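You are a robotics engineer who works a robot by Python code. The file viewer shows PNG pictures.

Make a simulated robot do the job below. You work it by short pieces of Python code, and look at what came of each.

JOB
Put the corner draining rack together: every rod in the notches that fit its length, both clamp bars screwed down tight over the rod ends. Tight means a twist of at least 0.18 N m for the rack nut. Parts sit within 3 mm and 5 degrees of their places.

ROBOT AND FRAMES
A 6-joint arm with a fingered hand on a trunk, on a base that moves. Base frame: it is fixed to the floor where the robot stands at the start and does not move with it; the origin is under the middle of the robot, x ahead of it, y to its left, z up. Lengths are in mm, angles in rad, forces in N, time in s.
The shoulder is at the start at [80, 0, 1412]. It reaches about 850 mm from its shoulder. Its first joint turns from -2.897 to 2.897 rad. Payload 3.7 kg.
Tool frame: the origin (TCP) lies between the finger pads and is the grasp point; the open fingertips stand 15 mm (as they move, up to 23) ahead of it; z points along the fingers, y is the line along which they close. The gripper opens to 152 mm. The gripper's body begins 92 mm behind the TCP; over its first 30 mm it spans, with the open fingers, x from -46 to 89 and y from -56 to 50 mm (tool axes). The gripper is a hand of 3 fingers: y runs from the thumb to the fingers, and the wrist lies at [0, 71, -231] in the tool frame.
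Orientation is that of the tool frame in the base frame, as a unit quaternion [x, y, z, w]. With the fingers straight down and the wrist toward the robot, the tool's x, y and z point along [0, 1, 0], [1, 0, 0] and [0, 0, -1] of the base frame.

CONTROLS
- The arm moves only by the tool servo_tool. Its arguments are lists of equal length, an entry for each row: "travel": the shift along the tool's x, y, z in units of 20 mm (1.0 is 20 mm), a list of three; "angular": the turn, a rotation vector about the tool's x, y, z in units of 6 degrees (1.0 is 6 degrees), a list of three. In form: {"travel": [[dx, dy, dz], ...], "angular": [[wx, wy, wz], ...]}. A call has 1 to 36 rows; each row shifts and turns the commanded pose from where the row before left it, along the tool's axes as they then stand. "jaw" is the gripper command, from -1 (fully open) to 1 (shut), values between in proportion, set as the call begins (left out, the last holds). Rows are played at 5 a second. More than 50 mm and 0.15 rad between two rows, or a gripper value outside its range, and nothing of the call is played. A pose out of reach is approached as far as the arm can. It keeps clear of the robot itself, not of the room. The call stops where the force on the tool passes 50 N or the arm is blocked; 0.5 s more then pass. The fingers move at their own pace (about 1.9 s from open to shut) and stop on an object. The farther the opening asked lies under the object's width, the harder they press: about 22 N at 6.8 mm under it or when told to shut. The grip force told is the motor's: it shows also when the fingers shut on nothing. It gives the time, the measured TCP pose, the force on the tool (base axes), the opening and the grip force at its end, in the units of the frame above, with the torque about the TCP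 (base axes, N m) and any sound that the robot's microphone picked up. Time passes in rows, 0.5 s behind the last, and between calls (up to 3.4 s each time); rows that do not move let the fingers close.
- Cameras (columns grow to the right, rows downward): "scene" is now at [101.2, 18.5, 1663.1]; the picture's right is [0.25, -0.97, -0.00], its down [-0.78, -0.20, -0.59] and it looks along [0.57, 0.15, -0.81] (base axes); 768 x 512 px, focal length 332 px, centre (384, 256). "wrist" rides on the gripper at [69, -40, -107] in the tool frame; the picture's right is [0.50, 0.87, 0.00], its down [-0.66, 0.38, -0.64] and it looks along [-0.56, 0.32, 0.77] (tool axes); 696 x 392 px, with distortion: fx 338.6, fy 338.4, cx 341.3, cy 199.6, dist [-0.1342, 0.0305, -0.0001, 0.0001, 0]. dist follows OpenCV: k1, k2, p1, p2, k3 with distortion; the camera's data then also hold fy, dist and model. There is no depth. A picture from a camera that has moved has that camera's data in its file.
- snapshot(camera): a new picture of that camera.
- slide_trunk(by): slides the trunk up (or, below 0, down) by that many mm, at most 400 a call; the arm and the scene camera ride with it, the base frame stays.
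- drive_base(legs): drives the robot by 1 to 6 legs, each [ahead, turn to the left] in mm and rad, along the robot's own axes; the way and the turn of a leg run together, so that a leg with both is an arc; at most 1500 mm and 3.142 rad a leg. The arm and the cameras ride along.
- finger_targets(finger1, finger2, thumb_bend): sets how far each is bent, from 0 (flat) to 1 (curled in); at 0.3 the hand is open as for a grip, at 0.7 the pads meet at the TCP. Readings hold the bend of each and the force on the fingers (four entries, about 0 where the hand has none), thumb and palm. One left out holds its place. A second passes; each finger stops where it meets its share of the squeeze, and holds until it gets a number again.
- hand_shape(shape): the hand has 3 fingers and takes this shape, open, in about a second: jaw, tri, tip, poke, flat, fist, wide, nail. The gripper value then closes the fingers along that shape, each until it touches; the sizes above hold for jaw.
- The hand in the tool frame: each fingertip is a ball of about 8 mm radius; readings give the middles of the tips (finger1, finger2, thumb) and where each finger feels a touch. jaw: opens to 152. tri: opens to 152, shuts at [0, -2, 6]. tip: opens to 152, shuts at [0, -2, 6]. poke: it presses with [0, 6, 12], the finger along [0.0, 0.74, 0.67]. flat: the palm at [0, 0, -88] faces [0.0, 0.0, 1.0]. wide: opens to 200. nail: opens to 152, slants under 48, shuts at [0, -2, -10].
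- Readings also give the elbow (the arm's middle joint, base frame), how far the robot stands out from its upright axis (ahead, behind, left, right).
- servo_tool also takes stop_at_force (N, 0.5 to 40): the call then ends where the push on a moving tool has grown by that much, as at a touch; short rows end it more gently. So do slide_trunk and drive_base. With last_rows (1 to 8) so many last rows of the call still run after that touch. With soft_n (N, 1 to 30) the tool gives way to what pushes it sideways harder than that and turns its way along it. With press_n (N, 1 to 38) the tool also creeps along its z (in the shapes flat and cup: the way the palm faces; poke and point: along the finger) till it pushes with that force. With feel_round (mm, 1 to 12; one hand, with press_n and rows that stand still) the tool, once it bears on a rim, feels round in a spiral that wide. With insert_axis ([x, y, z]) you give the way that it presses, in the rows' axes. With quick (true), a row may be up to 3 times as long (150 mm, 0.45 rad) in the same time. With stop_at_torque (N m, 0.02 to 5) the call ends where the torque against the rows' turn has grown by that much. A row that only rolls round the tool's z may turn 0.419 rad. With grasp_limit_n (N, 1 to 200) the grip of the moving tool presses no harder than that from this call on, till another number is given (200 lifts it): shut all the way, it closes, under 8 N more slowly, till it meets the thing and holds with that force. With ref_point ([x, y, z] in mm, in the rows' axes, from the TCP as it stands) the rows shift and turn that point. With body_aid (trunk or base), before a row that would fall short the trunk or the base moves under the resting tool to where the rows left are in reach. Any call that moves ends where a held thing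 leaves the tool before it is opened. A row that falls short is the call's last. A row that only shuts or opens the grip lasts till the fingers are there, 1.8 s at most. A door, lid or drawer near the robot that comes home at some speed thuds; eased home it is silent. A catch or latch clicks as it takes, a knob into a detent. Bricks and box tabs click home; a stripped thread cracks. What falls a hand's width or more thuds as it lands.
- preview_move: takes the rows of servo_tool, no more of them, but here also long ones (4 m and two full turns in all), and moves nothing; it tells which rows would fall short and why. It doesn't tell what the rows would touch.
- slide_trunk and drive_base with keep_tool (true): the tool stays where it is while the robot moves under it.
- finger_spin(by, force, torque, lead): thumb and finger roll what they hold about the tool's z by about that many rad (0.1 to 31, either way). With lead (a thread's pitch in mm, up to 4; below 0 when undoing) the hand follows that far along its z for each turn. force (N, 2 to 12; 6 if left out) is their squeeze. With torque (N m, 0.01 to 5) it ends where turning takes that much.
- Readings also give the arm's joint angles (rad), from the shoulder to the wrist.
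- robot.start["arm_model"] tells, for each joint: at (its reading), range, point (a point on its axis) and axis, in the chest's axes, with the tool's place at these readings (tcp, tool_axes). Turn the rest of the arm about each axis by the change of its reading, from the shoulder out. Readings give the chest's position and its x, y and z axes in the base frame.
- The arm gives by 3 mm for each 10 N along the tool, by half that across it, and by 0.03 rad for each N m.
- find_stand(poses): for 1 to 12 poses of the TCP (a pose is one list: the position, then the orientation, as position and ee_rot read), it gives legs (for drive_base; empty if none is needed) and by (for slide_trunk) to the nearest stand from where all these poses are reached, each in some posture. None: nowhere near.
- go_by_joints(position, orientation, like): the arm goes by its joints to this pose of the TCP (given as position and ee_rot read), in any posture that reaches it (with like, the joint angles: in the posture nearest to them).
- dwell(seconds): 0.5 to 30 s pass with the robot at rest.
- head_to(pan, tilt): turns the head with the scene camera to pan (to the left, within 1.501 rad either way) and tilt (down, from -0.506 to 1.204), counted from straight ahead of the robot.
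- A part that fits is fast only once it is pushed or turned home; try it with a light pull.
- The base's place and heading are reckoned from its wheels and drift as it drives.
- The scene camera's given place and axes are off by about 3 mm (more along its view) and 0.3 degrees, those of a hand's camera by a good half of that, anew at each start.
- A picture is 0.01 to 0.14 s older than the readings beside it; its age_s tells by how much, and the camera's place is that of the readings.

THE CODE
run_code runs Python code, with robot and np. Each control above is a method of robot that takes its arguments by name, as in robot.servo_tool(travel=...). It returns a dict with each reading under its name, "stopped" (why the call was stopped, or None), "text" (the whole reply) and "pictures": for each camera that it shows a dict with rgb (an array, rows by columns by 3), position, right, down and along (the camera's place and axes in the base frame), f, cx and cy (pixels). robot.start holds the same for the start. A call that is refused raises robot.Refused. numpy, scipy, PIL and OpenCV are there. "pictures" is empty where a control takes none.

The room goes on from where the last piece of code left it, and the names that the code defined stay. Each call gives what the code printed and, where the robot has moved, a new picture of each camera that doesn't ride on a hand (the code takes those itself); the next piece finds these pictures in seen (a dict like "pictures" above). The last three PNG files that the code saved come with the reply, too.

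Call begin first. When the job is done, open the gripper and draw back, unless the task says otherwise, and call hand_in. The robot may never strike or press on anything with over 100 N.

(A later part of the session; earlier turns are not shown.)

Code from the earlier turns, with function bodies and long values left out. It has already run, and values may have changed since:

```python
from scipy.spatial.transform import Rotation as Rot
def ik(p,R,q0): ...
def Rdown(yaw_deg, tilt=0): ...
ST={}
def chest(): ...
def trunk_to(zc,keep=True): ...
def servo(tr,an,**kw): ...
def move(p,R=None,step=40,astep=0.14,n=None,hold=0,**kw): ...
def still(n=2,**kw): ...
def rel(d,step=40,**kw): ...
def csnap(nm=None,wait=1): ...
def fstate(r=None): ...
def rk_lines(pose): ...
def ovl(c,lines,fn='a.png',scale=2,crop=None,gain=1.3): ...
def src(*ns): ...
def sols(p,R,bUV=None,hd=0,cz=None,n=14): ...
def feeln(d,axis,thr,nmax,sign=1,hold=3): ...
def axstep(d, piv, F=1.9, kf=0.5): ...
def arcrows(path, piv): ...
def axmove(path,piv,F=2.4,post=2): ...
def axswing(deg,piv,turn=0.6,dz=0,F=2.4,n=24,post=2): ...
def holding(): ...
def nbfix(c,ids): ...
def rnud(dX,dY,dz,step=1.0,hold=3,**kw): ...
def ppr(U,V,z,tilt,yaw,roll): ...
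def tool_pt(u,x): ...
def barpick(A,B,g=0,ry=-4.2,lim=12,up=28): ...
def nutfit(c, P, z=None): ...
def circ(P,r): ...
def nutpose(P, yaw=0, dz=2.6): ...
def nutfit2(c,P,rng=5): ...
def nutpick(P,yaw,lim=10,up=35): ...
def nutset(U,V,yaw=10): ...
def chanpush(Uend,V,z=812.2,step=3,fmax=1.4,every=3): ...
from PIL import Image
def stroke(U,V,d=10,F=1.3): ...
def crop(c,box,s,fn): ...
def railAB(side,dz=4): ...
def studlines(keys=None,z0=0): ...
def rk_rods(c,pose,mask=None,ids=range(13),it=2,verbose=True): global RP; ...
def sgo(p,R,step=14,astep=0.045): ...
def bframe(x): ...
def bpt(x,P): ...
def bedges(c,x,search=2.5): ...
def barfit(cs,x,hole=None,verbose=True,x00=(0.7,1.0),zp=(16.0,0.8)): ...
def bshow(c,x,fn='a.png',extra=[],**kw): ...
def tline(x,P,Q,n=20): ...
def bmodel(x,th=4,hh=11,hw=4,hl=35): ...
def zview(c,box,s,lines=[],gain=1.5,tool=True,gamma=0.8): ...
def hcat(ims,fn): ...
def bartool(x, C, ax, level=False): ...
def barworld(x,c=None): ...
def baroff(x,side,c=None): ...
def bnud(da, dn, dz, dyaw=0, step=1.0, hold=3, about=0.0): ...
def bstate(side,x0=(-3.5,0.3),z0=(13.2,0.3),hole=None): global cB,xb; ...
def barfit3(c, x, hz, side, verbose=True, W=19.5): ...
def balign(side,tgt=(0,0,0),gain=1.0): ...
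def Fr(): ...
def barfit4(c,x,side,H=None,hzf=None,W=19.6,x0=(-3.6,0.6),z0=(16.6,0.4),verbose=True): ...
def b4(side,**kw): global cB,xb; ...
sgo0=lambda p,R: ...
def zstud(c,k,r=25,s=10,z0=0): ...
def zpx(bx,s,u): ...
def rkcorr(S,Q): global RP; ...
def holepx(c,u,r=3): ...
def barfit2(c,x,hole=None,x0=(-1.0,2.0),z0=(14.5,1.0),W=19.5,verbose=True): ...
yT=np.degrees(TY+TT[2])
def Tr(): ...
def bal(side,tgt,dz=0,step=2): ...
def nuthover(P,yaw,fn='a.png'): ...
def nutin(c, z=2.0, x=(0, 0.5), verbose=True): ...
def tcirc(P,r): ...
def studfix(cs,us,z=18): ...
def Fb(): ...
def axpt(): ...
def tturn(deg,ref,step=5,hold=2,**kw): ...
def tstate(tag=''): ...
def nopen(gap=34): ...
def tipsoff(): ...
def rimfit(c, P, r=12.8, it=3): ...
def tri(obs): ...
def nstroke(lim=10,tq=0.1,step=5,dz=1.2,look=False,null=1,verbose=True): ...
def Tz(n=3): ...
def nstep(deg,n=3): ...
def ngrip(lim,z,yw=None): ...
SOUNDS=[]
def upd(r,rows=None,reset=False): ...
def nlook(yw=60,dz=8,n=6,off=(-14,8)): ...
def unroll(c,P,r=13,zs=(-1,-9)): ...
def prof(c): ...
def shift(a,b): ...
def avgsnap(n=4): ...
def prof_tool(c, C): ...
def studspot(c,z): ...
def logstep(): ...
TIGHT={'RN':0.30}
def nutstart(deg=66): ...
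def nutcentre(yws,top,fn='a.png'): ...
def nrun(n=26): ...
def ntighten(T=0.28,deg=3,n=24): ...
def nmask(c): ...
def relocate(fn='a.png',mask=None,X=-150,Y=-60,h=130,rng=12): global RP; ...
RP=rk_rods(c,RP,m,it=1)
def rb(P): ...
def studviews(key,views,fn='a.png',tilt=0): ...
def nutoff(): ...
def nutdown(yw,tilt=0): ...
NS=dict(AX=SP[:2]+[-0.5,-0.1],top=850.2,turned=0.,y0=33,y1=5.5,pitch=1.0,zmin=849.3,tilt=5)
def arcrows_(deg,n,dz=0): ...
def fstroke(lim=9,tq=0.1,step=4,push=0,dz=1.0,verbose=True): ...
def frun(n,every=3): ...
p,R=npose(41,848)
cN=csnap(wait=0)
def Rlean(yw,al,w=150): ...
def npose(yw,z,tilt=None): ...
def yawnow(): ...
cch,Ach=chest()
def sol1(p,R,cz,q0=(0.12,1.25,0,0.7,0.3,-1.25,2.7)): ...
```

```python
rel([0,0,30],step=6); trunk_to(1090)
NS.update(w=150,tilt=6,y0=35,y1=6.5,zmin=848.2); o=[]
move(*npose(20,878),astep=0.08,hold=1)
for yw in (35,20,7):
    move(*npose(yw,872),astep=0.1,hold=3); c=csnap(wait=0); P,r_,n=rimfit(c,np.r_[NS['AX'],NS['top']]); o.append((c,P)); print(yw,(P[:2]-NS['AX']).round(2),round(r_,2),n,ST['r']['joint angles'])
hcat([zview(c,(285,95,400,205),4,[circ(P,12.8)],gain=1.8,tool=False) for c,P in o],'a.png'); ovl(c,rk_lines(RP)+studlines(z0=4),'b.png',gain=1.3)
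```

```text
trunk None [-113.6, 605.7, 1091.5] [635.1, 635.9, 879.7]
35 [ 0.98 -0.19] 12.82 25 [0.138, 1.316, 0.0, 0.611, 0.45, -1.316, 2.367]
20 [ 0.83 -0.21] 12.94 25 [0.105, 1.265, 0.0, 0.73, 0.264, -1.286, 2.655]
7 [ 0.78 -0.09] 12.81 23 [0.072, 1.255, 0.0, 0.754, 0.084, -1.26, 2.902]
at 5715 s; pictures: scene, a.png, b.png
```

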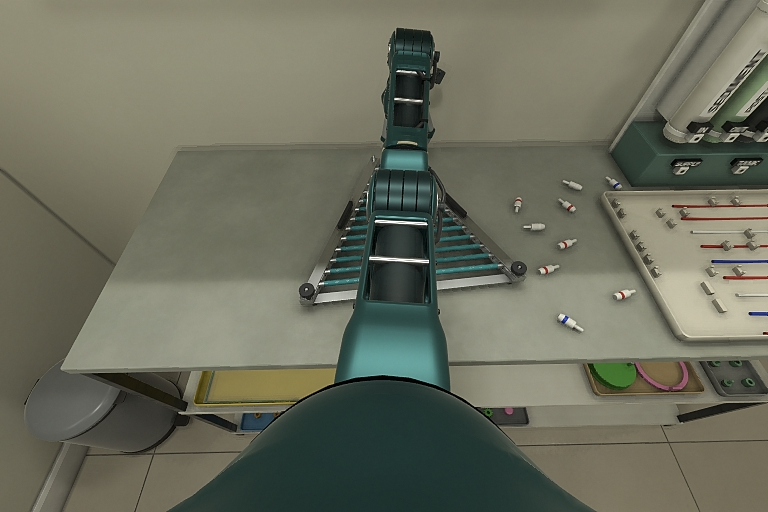

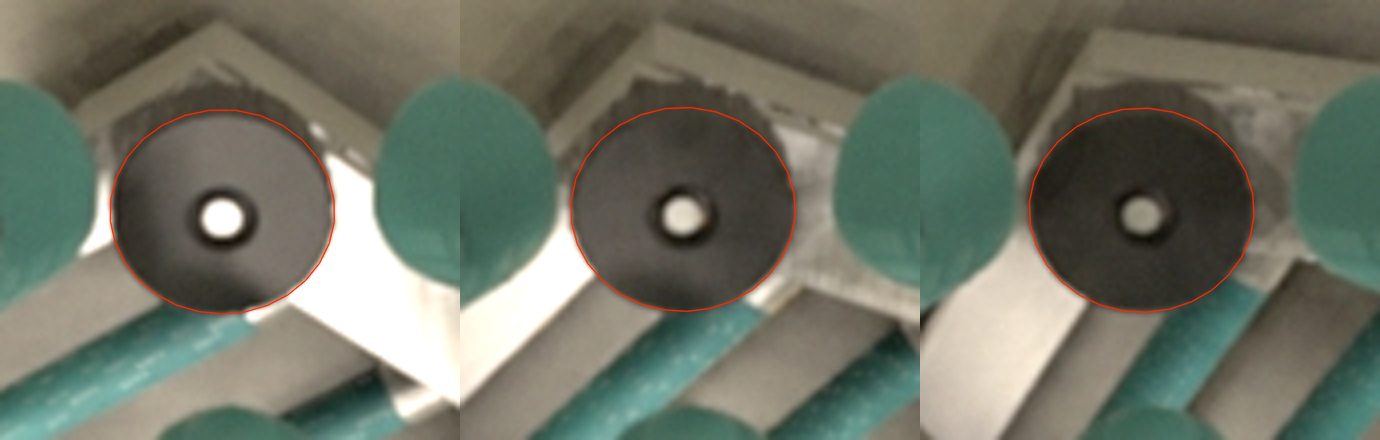

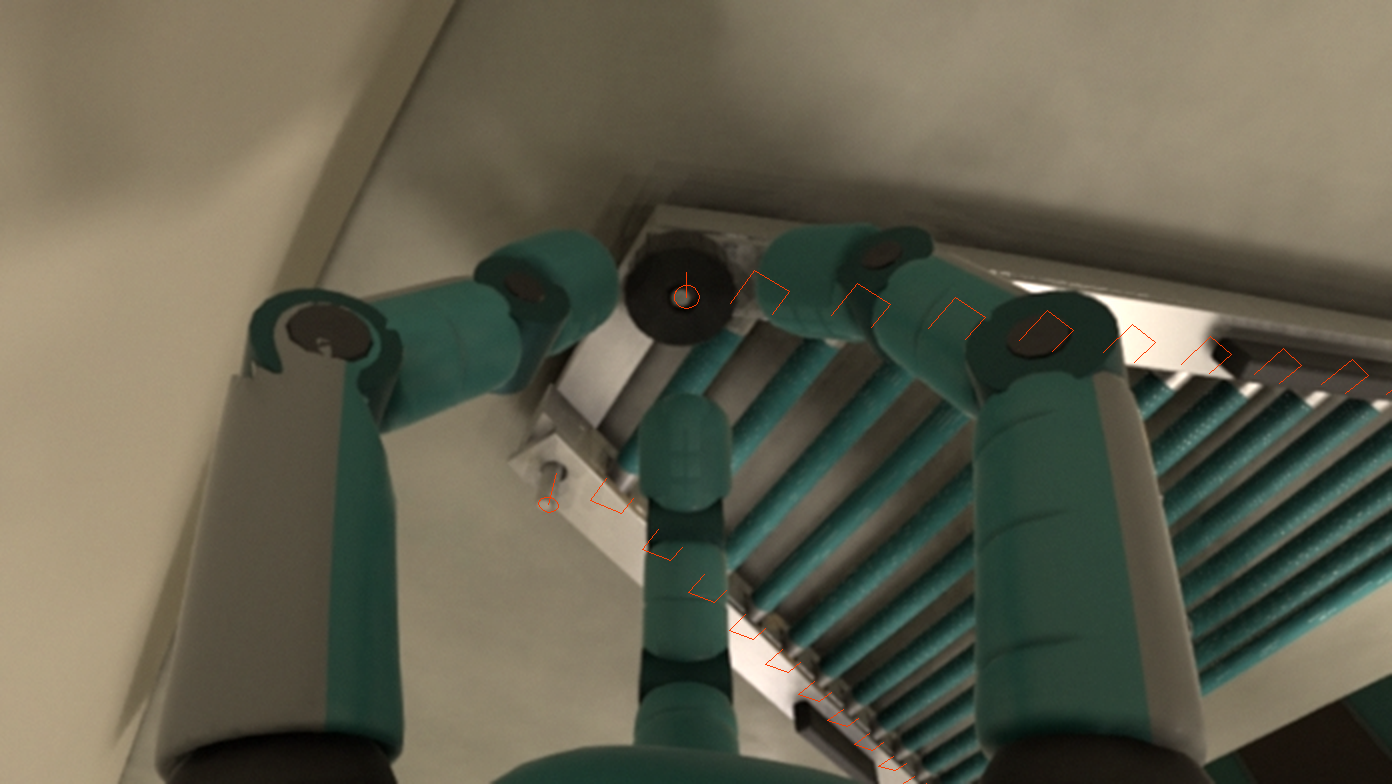

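```python
NS['AX']=NS['AX']+[0.6,-0.1]
print(ST['p'],ST['r']['joint angles'],ST['r'].get('chest'),[k for k in ST['r'].keys()])
p,R=npose(NS['y0'],ST['p'][2]); move(p,R,astep=0.12,hold=2)
c=robot.snapshot(camera='wrist')['pictures']['wrist']
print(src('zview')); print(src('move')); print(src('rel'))
Image.fromarray(c['rgb']).save('w.png')
```

```text
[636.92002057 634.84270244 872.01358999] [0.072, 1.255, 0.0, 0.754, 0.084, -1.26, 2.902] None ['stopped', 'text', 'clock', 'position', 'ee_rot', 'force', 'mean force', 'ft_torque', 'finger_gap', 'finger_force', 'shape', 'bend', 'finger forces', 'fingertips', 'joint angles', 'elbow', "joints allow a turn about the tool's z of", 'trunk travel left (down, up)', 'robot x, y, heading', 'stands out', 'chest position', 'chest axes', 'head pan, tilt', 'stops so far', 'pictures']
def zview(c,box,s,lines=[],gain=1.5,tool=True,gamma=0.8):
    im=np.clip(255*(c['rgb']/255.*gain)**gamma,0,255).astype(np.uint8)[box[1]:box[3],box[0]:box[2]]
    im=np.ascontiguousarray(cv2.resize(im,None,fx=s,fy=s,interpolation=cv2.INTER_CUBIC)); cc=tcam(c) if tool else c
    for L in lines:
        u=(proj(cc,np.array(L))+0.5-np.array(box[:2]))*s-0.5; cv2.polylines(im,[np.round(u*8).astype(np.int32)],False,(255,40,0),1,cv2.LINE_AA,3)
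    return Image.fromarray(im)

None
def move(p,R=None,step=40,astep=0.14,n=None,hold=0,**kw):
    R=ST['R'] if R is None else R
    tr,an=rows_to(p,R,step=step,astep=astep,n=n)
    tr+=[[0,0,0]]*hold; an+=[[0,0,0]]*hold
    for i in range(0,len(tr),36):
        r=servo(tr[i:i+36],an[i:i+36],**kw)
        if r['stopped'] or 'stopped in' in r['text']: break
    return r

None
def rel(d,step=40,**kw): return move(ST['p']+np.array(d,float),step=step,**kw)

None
at 5717 s; pictures: scene, w.png
```

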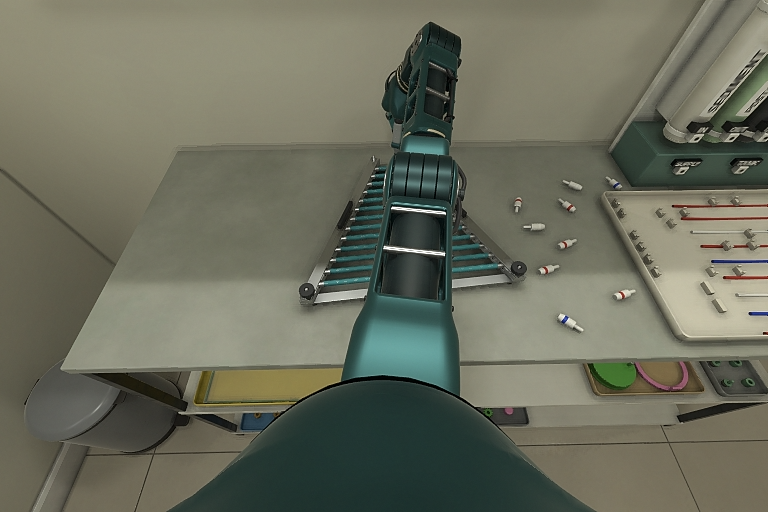

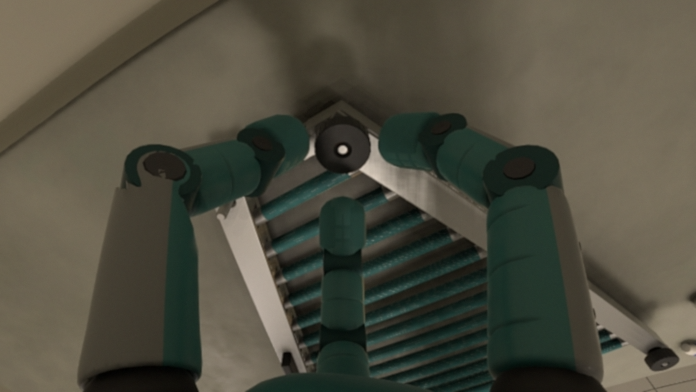

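```python
print(ST['r']['chest position'])
p,R=npose(NS['y0'],849.5); r=move(p,R,step=5,hold=2,stop_at_force=6); fstate()
print(frun(6,every=1)); print(ST['r']['chest position'])
```

```text
[-113.6, 605.8, 1091.5]
z 850.3 F [0.15, -0.23, 0.03] T [0.03, -0.05, -0.01] gap 31.2 ff 0.0 [0.0, 0.1, 0.1, 0.0, 0.1, 0.1] [[21.8, 13.0, 5.5], [-20.8, 12.2, 7.0], [0.6, -23.5, 6.7]] None  []
turned 28 1316 z 847.4 F0 [0.5 0.9 0.3] F [0.2 2.5 0.1] Tz 0.05 ff [6.9 9.  8.3] gap 19.7 elb 0.749 []
turned 28 1344 z 848.0 F0 [0.9 0.6 0.1] F [-1.2  0.3 -0.1] Tz 0.03 ff [7.5 7.9 8.1] gap 22.0 elb 0.745 []
turned 28 1373 z 847.5 F0 [ 0.1  0.1 -0.3] F [ 0.7  0.4 -0.3] Tz 0.06 ff [8.7 8.6 8.4] gap 20.4 elb 0.74 []
turned 28 1401 z 848.8 F0 [ 0.   0.1 -0.3] F [2.2 0.4 0.1] Tz 0.02 ff [7.6 7.  8.9] gap 22.7 elb 0.749 []
turned 29 1430 z 848.2 F0 [0.1 0.5 0.1] F [-0.3  0.5 -0. ] Tz 0.0 ff [6.1 4.9 5.9] gap 20.5 elb 0.745 []
turned 28 1458 z 848.9 F0 [0.3 0.7 2.6] F [2.8 2.5 1.7] Tz 0.1 ff [7.5 7.1 9.4] gap 17.6 elb 0.759 []
False
[-113.4, 606.1, 1091.5]
at 5771 s; pictures: scene
```

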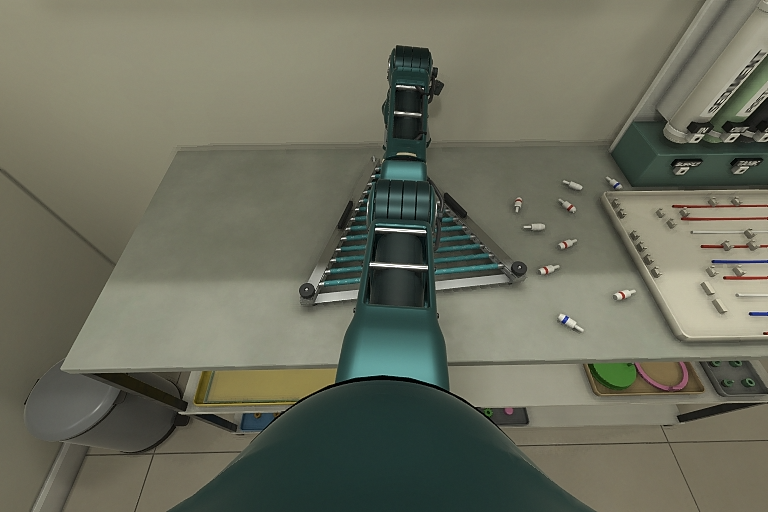

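```python
fstate(); c=robot.snapshot(camera='wrist')['pictures']['wrist']
zview(c,(260,90,430,240),5).save('w.png')
print(ST['r']['bend'], ST['r']['fingertips'])
```

```text
z 849.7 F [2.82, 2.49, 1.73] T [0.04, -0.01, 0.1] gap 17.6 ff 8.6 [7.5, 7.1, 0.0, 0.1, 9.4, 0.1] [[12.4, 9.0, 5.6], [-13.5, 8.2, 5.3], [0.3, -16.4, 6.5]] [[11.0, 6.1, 4.4], [-10.1, 6.5, 6.2], [0.3, -12.7, 6.1]]  []
[0.67, 0.67, 0.66] [[12.4, 9.0, 5.6], [-13.5, 8.2, 5.3], [0.3, -16.4, 6.5]]
at 5771 s; pictures: w.png
```

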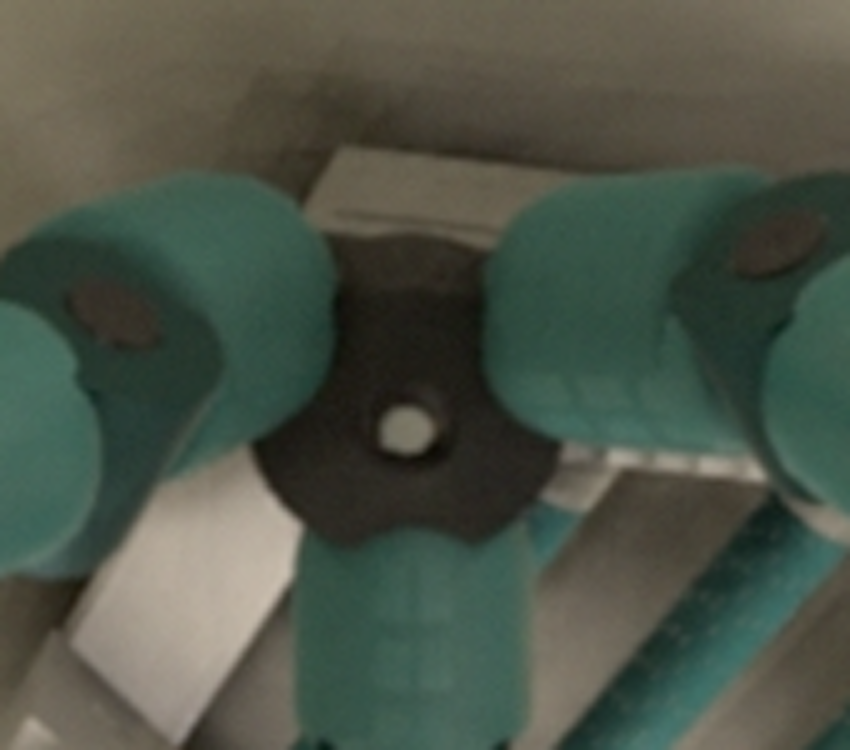

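```python
print(frun(6,every=1)); print(ST['r']['chest position'])
```

```text
turned 28 1486 z 848.3 F0 [ 0.8 -0.3  1.1] F [-1.5 -0.3  0.5] Tz 0.1 ff [7.9 7.9 6.3] gap 20.5 elb 0.728 []
turned 28 1514 z 848.8 F0 [-2.7 -1.1  0.7] F [ 0.1 -0.8  0.3] Tz 0.06 ff [6.8 6.1 6.4] gap 24.1 elb 0.752 []
turned 8 1523 z 848.1 F0 [0.5 0.2 0.5] F [-0.1  0.4  1.4] Tz 0.05 ff [6.7 7.4 7.5] gap 19.7 elb 0.668 ['stopped in row 4: the torque grew by the amount asked; the commanded pose is now the measured one']
z 848.4 F [-0.1, 0.4, 1.4] T [-0.03, 0.0, 0.05] gap 19.7 ff 8.2 [6.7, 7.4, 0.1, 0.0, 7.5, 0.0] [[14.3, 8.6, 5.0], [-13.8, 8.3, 5.4], [-0.2, -17.0, 5.9]] [[10.7, 5.9, 4.9], [-10.2, 6.4, 5.9], [-0.5, -12.7, 4.8]] stopped in row 4: the torque grew by the amount asked; the commanded pose is now the measured one ['stopped in row 4: the torque grew by the amount asked; the commanded pose is now the measured one']
turned 7 1530 z 848.4 F0 [-0.1  0.2  0. ] F [ 0.4 -0.4  0. ] Tz 0.0 ff [7.5 7.4 7.6] gap 22.7 elb 0.677 ['stopped in row 4: the torque grew by the amount asked; the commanded pose is now the measured one']
z 848.5 F [0.4, -0.4, 0.0] T [-0.01, 0.04, 0.0] gap 22.7 ff 8.3 [7.5, 7.4, 0.0, 0.0, 7.6, 0.1] [[17.7, 10.4, 5.3], [-15.1, 8.4, 5.2], [-0.3, -17.6, 6.8]] [[12.8, 7.6, 5.2], [-9.2, 6.6, 6.3], [-0.7, -11.7, 5.2]] stopped in row 4: the torque grew by the amount asked; the commanded pose is now the measured one ['stopped in row 4: the torque grew by the amount asked; the commanded pose is now the measured one']
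True
[-113.6, 605.5, 1091.5]
at 5808 s; pictures: scene
```

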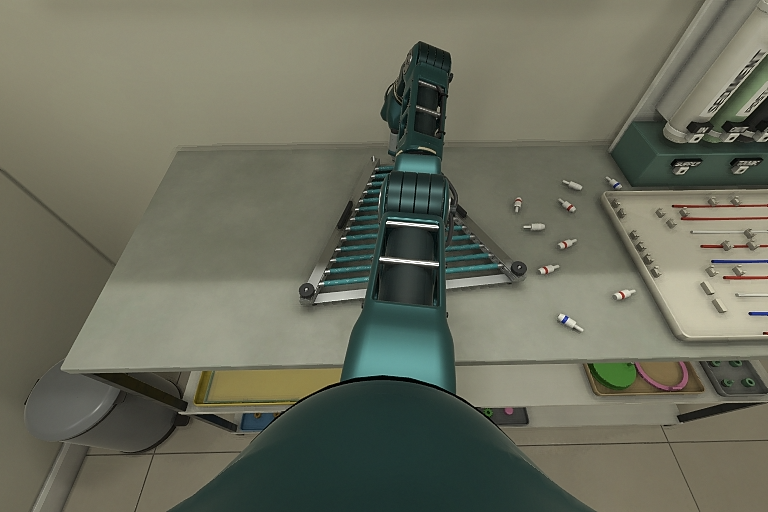

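```python
def fgrip(lim,z=848.2,yw=None):
    N=NS
    if ST['r']['finger_force']>1: nopen(31)
    p,R=npose(N['y0'] if yw is None else yw,z); move(p,R,astep=0.12,hold=2)
    for k in range(2):
        e=p-ST['p']
        if np.abs(e).max()>0.6: rel(e,hold=2)
    still(6,jaw=1,grasp_limit_n=lim); still(4)
    for k in range(2):
        F=Fb()*[1,1,0]
        if np.linalg.norm(F)>1.5: rel(0.22*F,hold=2)
    fstate()
def fstep(deg,n=2):
    ya=yawnow(); m=max(1,int(np.ceil(abs(deg)/1.5))); tr,an=arcrows_(deg,m,0)
    r=servo(tr+[[0,0,0]]*2,an+[[0,0,0]]*2); F=Fb(); t=Tz(n); NS['turned']+=ya-yawnow()
    print('yaw',round(yawnow(),1),'Tz',round(t,3),'F',F.round(1),'ff',np.array(ST['r']['finger forces'])[[0,1,4]],'gap',ST['r']['finger_gap'],[l for l in r['text'].split('\n') if 'sound' in l or 'stopped' in l or 'reach' in l]); return t
def ftighten(T=0.28,deg=4,n=24):
    ts=[]
    for k in range(n):
        t=fstep(deg); ts.append(t)
        if t>T+0.03 or (len(ts)>1 and (ts[-1]+ts[-2])/2>T): break
        if yawnow()<NS['y1']+2: break
        F=Fb()*[1,1,0]
        if np.linalg.norm(F)>2.5: rel(0.2*F,hold=1)
    fstate(); return ts
fgrip(17); print(Tz(3)); ts=ftighten()
```

```text
z 847.9 F [0.32, 0.13, -0.15] T [0.02, 0.0, -0.04] gap 22.1 ff 16.8 [12.6, 12.9, 0.0, 0.1, 13.9, 0.1] [[13.8, 8.5, 3.1], [-14.5, 7.6, 3.7], [0.3, -16.3, 5.0]] [[11.6, 5.9, 4.2], [-11.8, 6.5, 4.9], [-0.3, -13.1, 4.8]]  []
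-0.06033384361841826
yaw 31.3 Tz 0.079 F [0.3 0.4 0.2] ff [12.7 13.2 14.4] gap 21.4 []
yaw 27.3 Tz 0.114 F [ 0.3  0.1 -0.1] ff [13.2 13.1 14.3] gap 21.0 []
yaw 23.3 Tz 0.073 F [0.8 2.4 0.7] ff [12.6 14.2 16.1] gap 21.5 []
yaw 19.2 Tz 0.094 F [0.4 0.7 0.1] ff [14.3 14.4 15.1] gap 21.7 []
yaw 15.3 Tz 0.14 F [ 0.3 -0.  -0.1] ff [14.2 14.1 14.5] gap 21.6 []
yaw 11.4 Tz 0.14 F [-0.3 -0.1  0.2] ff [14.4 14.  14.6] gap 21.6 []
yaw 7.4 Tz 0.11 F [0.4 0.2 0.2] ff [14.6 14.3 14.7] gap 21.8 []
z 849.5 F [0.06, 0.49, 0.2] T [0.02, 0.05, 0.11] gap 21.8 ff 16.8 [14.6, 14.3, 0.0, 0.1, 14.7, 0.0] [[13.8, 8.5, 3.1], [-13.7, 7.3, 5.2], [0.0, -14.6, 4.6]] [[11.0, 6.2, 4.4], [-10.8, 6.8, 5.2], [0.1, -13.5, 4.1]]  []
at 5834 s; pictures: scene
```

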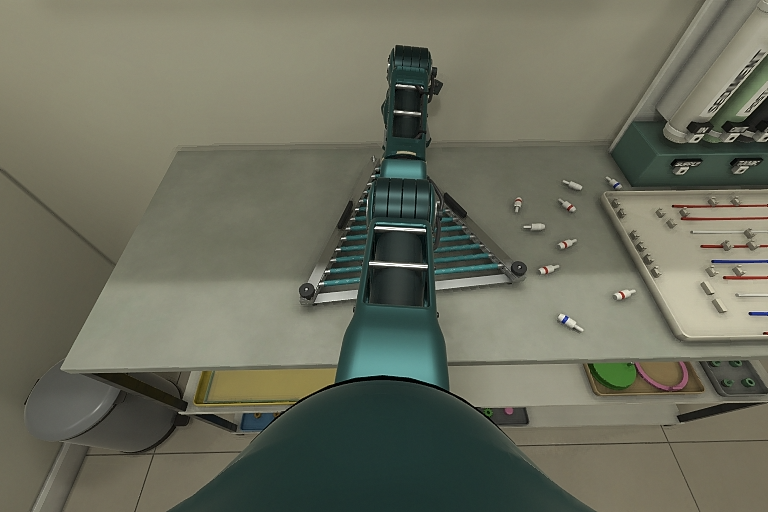

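```python
fgrip(22); print(Tz(3)); ts=ftighten()
```

```text
z 849.0 F [-1.94, 0.49, 0.22] T [0.0, 0.03, 0.07] gap 20.7 ff 22.4 [18.4, 20.2, 0.0, 0.0, 20.5, 0.1] [[13.6, 7.3, 5.3], [-13.6, 8.2, 5.4], [-0.4, -17.4, 5.0]] [[9.5, 5.8, 6.2], [-10.2, 6.2, 5.1], [-0.1, -12.8, 4.8]]  []
0.021898669247986755
yaw 31.0 Tz 0.104 F [0.2 0.5 0.4] ff [19.  19.2 22.1] gap 20.6 []
yaw 26.9 Tz 0.135 F [0.9 0.  0.5] ff [19.3 19.4 22.4] gap 20.8 []
yaw 22.9 Tz 0.124 F [ 0.6 -0.   0.6] ff [19.  19.2 22.3] gap 20.8 []
yaw 18.9 Tz 0.14 F [0.1 0.5 0.4] ff [19.5 19.7 22.5] gap 20.8 []
yaw 14.9 Tz 0.145 F [-0.3  0.2  0.1] ff [19.3 19.9 22.3] gap 20.8 []
yaw 10.8 Tz 0.16 F [ 0.1 -0.4  0.2] ff [19.9 19.6 21.9] gap 20.6 []
yaw 6.9 Tz 0.165 F [0.2 0.  0. ] ff [19.8 19.8 22.1] gap 20.6 []
z 849.2 F [0.07, 0.33, 0.37] T [0.01, 0.04, 0.15] gap 20.6 ff 22.3 [19.8, 19.8, 0.1, 0.1, 22.1, 0.0] [[13.6, 7.3, 5.3], [-13.6, 8.2, 5.4], [-0.3, -17.1, 5.3]] [[9.6, 6.7, 4.7], [-10.7, 6.3, 5.0], [-0.1, -13.2, 5.3]]  []
at 5863 s; pictures: scene
```

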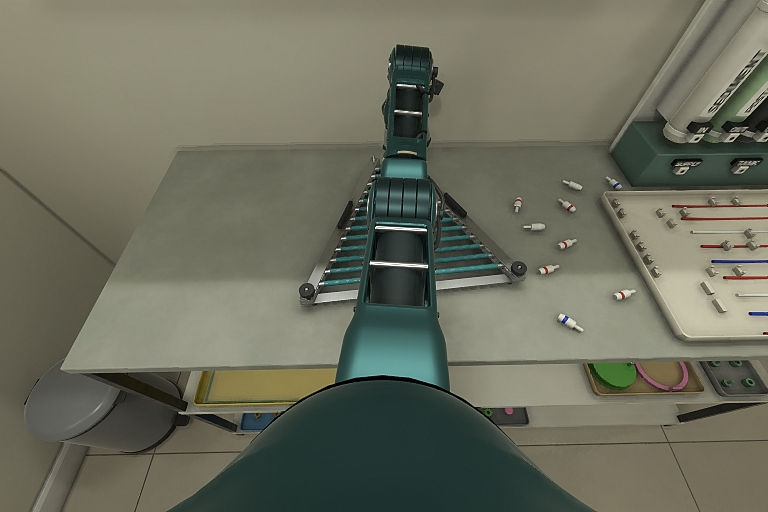

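```python
fgrip(22); print(Tz(3)); ts=ftighten()
if np.mean(ts[-2:])<0.27:
    fgrip(22); print(Tz(3)); ts=ftighten()
print(ST['r']['chest position'])
```

```text
z 849.1 F [0.37, -0.54, 0.37] T [-0.01, -0.01, 0.08] gap 20.7 ff 21.8 [19.4, 18.1, 0.1, 0.1, 19.6, 0.0] [[13.4, 8.1, 4.7], [-14.1, 8.4, 5.0], [0.0, -16.8, 5.3]] [[11.1, 6.7, 5.2], [-11.4, 5.2, 4.9], [0.1, -14.1, 5.1]]  []
0.09736097532005604
yaw 31.0 Tz 0.208 F [-0.1 -2.2  0.2] ff [21.6 18.6 21.3] gap 21.0 []
yaw 27.1 Tz 0.13 F [ 1.1 -0.1  0.6] ff [20.2 17.7 21.8] gap 20.9 []
yaw 23.1 Tz 0.18 F [ 0.8 -0.5  0.9] ff [21.4 18.1 22.1] gap 21.3 []
yaw 19.3 Tz 0.183 F [-0.  -1.4  0.3] ff [22.4 18.2 21.3] gap 21.3 []
yaw 15.2 Tz 0.185 F [-2.1 -0.7 -0.4] ff [21.4 17.2 22.7] gap 21.1 []
yaw 11.2 Tz 0.18 F [-3.2  0.8 -0.2] ff [21.5 16.8 24.8] gap 21.0 []
yaw 7.1 Tz 0.194 F [-0.8  0.6 -0. ] ff [21.4 16.9 26.6] gap 21.3 []
z 848.9 F [-0.09, 0.48, 0.64] T [0.04, 0.04, 0.2] gap 21.3 ff 21.9 [21.4, 16.9, 0.0, 0.1, 26.6, 0.0] [[12.5, 8.0, 4.1], [-13.1, 7.7, 4.8], [0.3, -18.2, 4.7]] [[11.3, 5.2, 5.1], [-10.7, 5.6, 4.7], [1.3, -16.1, 5.5]]  []
z 849.0 F [0.38, -1.37, 0.62] T [0.02, 0.01, -0.02] gap 21.6 ff 15.5 [10.8, 12.5, 0.0, 0.1, 13.2, 0.1] [[13.1, 7.3, 4.3], [-15.3, 8.1, 5.2], [-0.6, -16.7, 4.8]] [[9.9, 4.9, 4.0], [-12.0, 5.8, 4.8], [-0.4, -14.1, 5.1]]  []
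-0.009929839960602739
yaw 30.9 Tz -0.009 F [ 0.6  0.1 -0.2] ff [15.9 18.2 20.2] gap 21.9 []
yaw 27.1 Tz 0.093 F [0.2 2.7 0.5] ff [16.1 18.3 19.2] gap 22.2 []
yaw 23.2 Tz 0.136 F [0.7 1.4 0.3] ff [17.2 17.6 18.6] gap 22.3 []
yaw 19.2 Tz 0.171 F [ 0.1  1.3 -0.4] ff [16.9 18.3 19. ] gap 22.3 []
yaw 15.2 Tz 0.165 F [-0.2  2.5 -0. ] ff [17.2 19.2 19.4] gap 22.6 []
yaw 11.2 Tz 0.191 F [2.6 1.3 0.2] ff [18.  18.1 20.8] gap 22.0 []
yaw 7.3 Tz 0.23 F [ 0.6 -0.6  0.4] ff [19.7 18.6 19.3] gap 22.1 []
z 848.6 F [0.65, -0.41, 0.11] T [0.01, 0.0, 0.2] gap 22.1 ff 22.2 [19.7, 18.6, 0.0, 0.0, 19.3, 0.0] [[13.0, 8.0, 3.8], [-13.8, 8.5, 3.6], [-0.3, -15.1, 4.0]] [[9.5, 5.9, 4.0], [-12.3, 6.6, 4.8], [0.3, -13.4, 3.3]]  []
[-114.8, 606.9, 1091.6]
at 5919 s; pictures: scene
```

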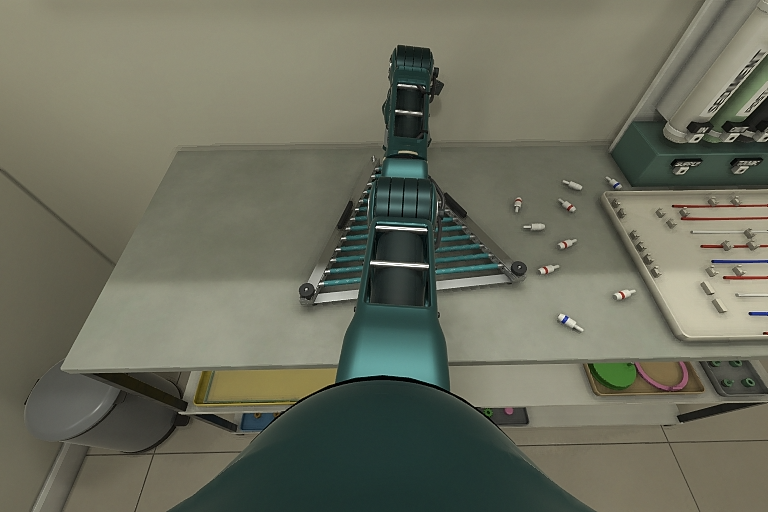

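```python
fgrip(22); still(4); print(Tz(2)); ts=ftighten()
if np.mean(ts[-2:])<0.26:
    fgrip(22); still(4); print(Tz(2)); ts=ftighten()
print(ST['r']['chest position'],Tz(6))
```

```text
z 847.8 F [-0.08, -0.62, 0.14] T [-0.01, 0.03, 0.05] gap 20.1 ff 21.4 [19.0, 18.5, 0.0, 0.1, 18.4, 0.1] [[13.6, 8.4, 4.7], [-13.8, 6.9, 3.9], [0.5, -14.9, 4.8]] [[10.1, 6.9, 5.5], [-11.2, 5.6, 4.3], [0.2, -12.4, 5.3]]  []
0.07004434402327192
yaw 30.9 Tz 0.19 F [0.8 0.  0.2] ff [19.3 18.9 19.5] gap 19.4 []
yaw 27.3 Tz 0.165 F [ 0.3 -0.3  0.4] ff [19.8 19.2 19.3] gap 19.8 []
yaw 23.2 Tz 0.201 F [ 1.3 -1.6  0.5] ff [21.2 18.9 19.5] gap 19.6 []
yaw 19.1 Tz 0.255 F [ 0.1  0.  -0.3] ff [20.2 19.9 19.9] gap 19.6 []
yaw 15.2 Tz 0.245 F [ 1.7  0.8 -0.1] ff [20.3 18.6 20.3] gap 19.7 []
yaw 11.3 Tz 0.25 F [-2.4  0.1 -0.1] ff [20.8 19.7 19.2] gap 19.9 []
yaw 7.1 Tz 0.245 F [ 0.1 -0.1  0.1] ff [20.7 19.6 19. ] gap 19.7 []
z 847.4 F [-0.12, -0.13, 0.19] T [0.06, 0.09, 0.24] gap 19.7 ff 22.3 [20.7, 19.6, 0.0, 0.0, 19.0, 0.0] [[12.8, 8.4, 4.7], [-13.1, 7.7, 5.3], [0.5, -14.9, 4.8]] [[10.8, 6.8, 4.9], [-11.5, 6.0, 5.3], [-0.4, -12.5, 4.7]]  []
z 848.4 F [-1.09, -0.15, 0.05] T [0.04, 0.01, 0.05] gap 22.4 ff 22.5 [18.1, 16.3, 0.0, 0.0, 20.6, 0.0] [[12.6, 8.0, 4.3], [-11.5, 6.8, 4.5], [0.6, -17.1, 5.7]] [[11.3, 5.7, 4.1], [-9.5, 4.8, 4.3], [1.2, -15.1, 4.8]]  []
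0.03501909695000685
yaw 31.3 Tz 0.147 F [-1.4 -0.   0.3] ff [18.5 17.2 22.2] gap 22.7 []
yaw 27.3 Tz 0.185 F [0.4 1.5 0.1] ff [17.6 16.2 23.8] gap 22.8 []
yaw 23.2 Tz 0.08 F [ 2.1 -0.2  0.8] ff [18.4 17.1 21.5] gap 23.1 []
yaw 19.1 Tz 0.093 F [3.5 0.7 0.6] ff [18.5 17.  20.9] gap 22.2 []
yaw 15.1 Tz 0.16 F [ 1.  -0.3  0.8] ff [18.6 18.2 19. ] gap 22.7 []
yaw 11.4 Tz 0.165 F [0.3 0.  0.2] ff [18.7 18.6 18.7] gap 22.4 []
yaw 7.4 Tz 0.195 F [-0.3  0.3  0. ] ff [19.  19.5 19.2] gap 22.4 []
z 847.4 F [-0.13, 0.15, -0.23] T [0.0, 0.06, 0.18] gap 22.4 ff 21.6 [19.0, 19.5, 0.0, 0.0, 19.2, 0.0] [[12.3, 7.7, 4.7], [-12.7, 8.4, 4.3], [0.2, -16.2, 3.5]] [[10.9, 5.4, 3.9], [-10.0, 5.8, 4.5], [0.3, -12.8, 3.6]]  []
[-114.4, 605.5, 1091.7] 0.15491310058558444
at 5983 s; pictures: scene
```

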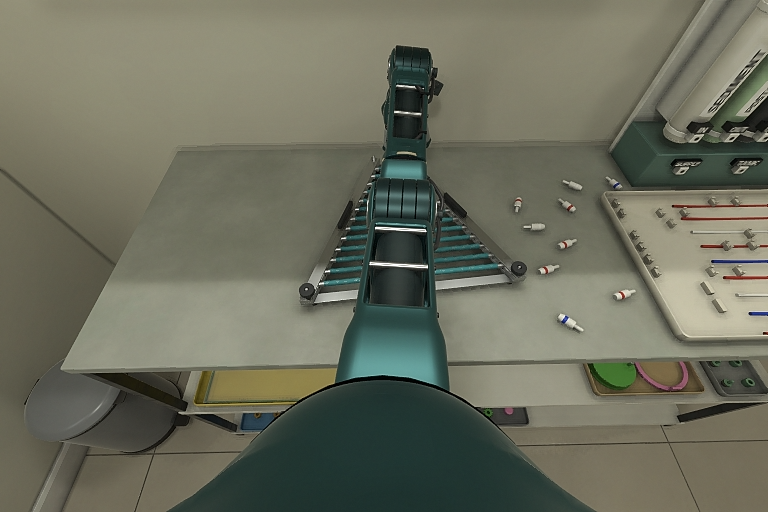

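```python
fgrip(22); still(4); print(Tz(2)); ts=ftighten()
print(ST['r']['chest position'],Tz(6),SOUNDS)
```

```text
z 848.1 F [1.22, 0.25, -0.02] T [-0.01, -0.01, 0.06] gap 19.0 ff 21.9 [18.4, 17.6, 0.0, 0.0, 19.0, 0.0] [[13.6, 8.1, 5.0], [-13.2, 8.5, 4.2], [0.0, -15.7, 5.2]] [[11.4, 7.2, 5.2], [-10.5, 5.9, 4.8], [0.5, -11.9, 5.0]]  []
0.05430869435819202
yaw 31.0 Tz 0.189 F [ 3. -1. -0.] ff [20.6 17.9 20.6] gap 19.4 []
yaw 27.2 Tz 0.205 F [ 0.9 -0.6  0.4] ff [20.3 18.7 20.5] gap 19.3 []
yaw 23.2 Tz 0.285 F [ 0.5 -0.1  0.8] ff [21.1 20.  21.1] gap 19.1 []
yaw 19.3 Tz 0.29 F [ 0.3  0.2 -0.2] ff [20.4 19.8 20.9] gap 18.4 []
z 848.0 F [-0.18, 0.11, 0.23] T [-0.02, 0.09, 0.28] gap 18.4 ff 22.1 [20.4, 19.8, 0.0, 0.0, 20.9, 0.1] [[13.6, 8.1, 5.0], [-14.0, 7.6, 4.3], [0.0, -15.7, 5.2]] [[11.5, 7.0, 4.5], [-12.0, 6.0, 5.0], [0.2, -12.6, 5.1]]  []
[-113.9, 605.4, 1092.2] 0.19832312417632036 []
at 6007 s; pictures: scene
```

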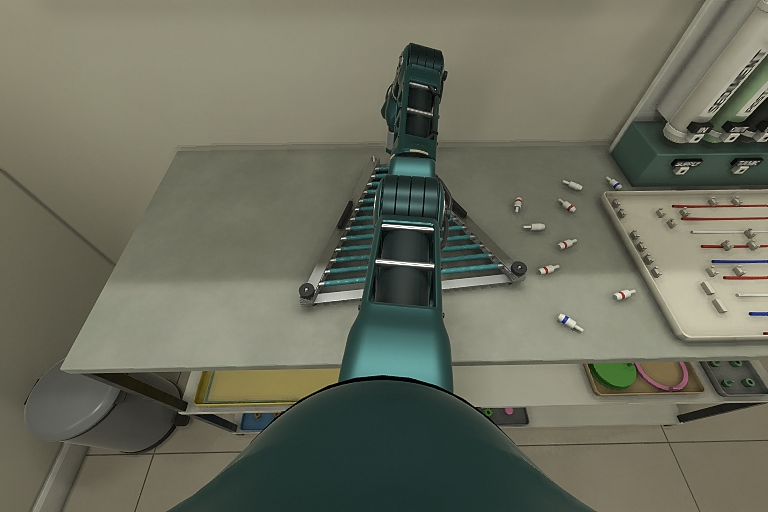

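```python
TIGHT['RF']=0.29; NS_RF=dict(NS)
nopen(33); fstate()
rel([0,0,12],step=4,hold=1); fstate(); rel([0,0,35],step=12,hold=2)
c=robot.snapshot(camera='wrist')['pictures']['wrist']; Image.fromarray(c['rgb']).save('w.png')
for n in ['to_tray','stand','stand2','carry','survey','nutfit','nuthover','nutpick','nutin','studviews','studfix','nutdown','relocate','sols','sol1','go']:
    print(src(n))
```

```text
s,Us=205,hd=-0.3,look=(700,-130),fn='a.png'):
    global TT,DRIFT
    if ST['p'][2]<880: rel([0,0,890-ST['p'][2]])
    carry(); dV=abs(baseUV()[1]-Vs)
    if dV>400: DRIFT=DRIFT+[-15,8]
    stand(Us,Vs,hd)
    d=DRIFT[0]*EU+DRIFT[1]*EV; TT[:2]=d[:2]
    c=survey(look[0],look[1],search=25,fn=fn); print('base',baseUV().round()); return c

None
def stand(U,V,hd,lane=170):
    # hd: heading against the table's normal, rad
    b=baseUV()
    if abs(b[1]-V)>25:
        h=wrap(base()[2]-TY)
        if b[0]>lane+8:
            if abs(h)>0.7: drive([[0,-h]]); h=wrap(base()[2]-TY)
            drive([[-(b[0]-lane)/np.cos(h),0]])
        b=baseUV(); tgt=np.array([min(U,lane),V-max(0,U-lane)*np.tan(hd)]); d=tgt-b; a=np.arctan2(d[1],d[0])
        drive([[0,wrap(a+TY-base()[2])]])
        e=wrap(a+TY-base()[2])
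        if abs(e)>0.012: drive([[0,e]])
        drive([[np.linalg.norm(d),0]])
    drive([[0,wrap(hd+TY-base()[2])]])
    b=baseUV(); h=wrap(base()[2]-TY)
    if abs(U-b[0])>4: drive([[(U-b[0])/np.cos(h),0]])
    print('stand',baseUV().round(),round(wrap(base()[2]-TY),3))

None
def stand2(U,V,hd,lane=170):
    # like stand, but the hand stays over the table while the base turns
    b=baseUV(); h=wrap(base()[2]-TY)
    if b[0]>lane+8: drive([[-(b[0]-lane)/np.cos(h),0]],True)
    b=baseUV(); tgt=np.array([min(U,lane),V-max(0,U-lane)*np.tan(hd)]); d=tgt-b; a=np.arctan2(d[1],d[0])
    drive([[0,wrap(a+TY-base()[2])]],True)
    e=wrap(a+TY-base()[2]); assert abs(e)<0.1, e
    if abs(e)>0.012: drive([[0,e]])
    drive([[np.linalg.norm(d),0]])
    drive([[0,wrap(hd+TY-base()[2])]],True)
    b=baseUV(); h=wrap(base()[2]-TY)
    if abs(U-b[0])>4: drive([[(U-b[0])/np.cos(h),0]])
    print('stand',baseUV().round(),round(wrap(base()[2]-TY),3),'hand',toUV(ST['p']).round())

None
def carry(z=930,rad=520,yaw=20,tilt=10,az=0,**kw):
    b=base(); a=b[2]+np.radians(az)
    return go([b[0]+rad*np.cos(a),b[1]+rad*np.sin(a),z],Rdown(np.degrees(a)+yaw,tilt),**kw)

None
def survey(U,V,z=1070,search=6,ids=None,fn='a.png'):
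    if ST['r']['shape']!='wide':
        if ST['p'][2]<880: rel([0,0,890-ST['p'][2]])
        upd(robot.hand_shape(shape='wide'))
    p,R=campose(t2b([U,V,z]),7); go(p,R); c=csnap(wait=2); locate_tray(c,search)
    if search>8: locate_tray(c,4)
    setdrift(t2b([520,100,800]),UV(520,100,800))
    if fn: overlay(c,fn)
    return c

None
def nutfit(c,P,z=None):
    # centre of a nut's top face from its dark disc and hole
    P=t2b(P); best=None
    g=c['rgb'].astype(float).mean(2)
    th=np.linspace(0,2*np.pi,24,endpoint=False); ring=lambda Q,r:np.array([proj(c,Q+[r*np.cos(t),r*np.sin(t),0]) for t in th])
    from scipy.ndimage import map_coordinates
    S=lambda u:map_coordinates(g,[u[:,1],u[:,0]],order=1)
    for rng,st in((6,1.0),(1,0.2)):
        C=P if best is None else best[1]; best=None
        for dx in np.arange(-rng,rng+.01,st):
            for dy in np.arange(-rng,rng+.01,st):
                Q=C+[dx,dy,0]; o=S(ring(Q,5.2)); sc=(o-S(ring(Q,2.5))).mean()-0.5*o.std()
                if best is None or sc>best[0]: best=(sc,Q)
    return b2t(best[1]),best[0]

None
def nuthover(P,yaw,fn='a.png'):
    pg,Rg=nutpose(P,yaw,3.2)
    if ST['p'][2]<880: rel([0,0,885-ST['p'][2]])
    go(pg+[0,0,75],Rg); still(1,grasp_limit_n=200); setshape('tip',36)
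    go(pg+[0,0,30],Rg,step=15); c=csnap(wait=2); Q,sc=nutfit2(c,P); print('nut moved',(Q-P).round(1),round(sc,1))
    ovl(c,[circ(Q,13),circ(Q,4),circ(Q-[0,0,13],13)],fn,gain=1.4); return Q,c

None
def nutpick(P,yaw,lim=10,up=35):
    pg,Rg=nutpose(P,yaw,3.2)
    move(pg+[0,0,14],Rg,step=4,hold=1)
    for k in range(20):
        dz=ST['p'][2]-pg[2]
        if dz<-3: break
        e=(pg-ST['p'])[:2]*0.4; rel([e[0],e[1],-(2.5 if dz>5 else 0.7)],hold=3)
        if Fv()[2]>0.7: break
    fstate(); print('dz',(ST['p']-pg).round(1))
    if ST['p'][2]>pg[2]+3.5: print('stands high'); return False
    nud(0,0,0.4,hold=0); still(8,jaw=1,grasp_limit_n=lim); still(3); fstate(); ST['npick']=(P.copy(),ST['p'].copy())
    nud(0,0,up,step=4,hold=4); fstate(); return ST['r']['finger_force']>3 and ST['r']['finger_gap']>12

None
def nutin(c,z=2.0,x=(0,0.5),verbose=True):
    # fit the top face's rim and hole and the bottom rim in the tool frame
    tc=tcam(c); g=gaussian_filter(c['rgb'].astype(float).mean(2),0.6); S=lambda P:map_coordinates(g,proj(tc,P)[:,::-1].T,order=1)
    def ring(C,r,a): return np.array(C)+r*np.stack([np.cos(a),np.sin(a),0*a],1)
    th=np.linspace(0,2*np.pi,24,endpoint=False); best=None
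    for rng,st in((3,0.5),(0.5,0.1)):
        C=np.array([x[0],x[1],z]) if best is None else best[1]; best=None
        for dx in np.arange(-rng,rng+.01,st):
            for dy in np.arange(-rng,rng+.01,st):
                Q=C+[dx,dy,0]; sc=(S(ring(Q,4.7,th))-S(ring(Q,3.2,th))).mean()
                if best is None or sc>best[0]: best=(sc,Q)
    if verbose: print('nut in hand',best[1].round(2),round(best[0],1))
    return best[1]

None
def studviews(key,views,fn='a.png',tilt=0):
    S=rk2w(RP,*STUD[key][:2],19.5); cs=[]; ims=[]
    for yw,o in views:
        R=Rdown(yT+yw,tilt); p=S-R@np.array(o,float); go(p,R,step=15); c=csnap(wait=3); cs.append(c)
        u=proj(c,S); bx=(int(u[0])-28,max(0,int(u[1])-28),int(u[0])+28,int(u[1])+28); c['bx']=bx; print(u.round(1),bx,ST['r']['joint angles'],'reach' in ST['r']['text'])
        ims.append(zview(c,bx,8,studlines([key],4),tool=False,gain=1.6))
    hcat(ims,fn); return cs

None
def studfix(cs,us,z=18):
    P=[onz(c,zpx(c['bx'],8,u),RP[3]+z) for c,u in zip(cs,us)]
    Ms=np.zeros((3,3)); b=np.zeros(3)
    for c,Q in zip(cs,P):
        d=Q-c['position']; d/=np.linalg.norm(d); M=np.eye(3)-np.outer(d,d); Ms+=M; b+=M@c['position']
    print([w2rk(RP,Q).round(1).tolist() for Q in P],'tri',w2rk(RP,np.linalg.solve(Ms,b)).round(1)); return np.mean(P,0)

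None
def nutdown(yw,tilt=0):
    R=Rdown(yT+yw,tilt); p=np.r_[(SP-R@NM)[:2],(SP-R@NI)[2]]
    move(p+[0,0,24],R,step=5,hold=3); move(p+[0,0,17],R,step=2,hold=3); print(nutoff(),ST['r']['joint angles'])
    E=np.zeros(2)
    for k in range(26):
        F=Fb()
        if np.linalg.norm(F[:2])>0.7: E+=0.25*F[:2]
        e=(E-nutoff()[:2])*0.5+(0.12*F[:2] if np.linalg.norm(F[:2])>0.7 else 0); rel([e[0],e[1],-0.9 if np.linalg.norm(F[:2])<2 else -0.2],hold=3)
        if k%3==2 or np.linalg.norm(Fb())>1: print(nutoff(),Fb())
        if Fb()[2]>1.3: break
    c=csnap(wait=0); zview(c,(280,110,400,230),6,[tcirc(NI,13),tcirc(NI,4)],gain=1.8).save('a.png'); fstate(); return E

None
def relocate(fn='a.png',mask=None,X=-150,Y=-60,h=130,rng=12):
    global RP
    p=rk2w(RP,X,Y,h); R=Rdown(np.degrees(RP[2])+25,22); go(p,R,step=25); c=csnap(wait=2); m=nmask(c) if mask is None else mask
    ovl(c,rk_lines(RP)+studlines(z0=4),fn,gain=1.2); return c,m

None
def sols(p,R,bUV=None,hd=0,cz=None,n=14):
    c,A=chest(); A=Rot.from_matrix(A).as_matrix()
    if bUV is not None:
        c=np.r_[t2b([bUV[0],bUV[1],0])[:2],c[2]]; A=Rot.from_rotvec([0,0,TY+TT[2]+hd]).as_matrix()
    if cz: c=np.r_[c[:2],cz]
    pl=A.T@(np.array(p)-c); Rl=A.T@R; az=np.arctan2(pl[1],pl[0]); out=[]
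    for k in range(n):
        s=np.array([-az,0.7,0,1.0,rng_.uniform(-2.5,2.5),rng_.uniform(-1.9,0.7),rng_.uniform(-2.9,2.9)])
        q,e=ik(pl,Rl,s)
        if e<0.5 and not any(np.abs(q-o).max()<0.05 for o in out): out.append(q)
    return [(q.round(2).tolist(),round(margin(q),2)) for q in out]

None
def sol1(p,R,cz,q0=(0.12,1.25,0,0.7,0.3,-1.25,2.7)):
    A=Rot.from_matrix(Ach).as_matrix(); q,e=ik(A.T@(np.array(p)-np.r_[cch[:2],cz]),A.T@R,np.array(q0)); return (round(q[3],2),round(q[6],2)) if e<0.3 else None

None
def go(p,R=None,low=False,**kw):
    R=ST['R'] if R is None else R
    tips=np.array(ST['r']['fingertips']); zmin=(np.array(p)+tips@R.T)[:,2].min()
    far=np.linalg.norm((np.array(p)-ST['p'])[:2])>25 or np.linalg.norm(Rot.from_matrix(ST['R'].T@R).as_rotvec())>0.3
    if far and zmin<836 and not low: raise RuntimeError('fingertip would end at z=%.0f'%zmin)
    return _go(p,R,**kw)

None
at 6012 s; pictures: scene, w.png
```

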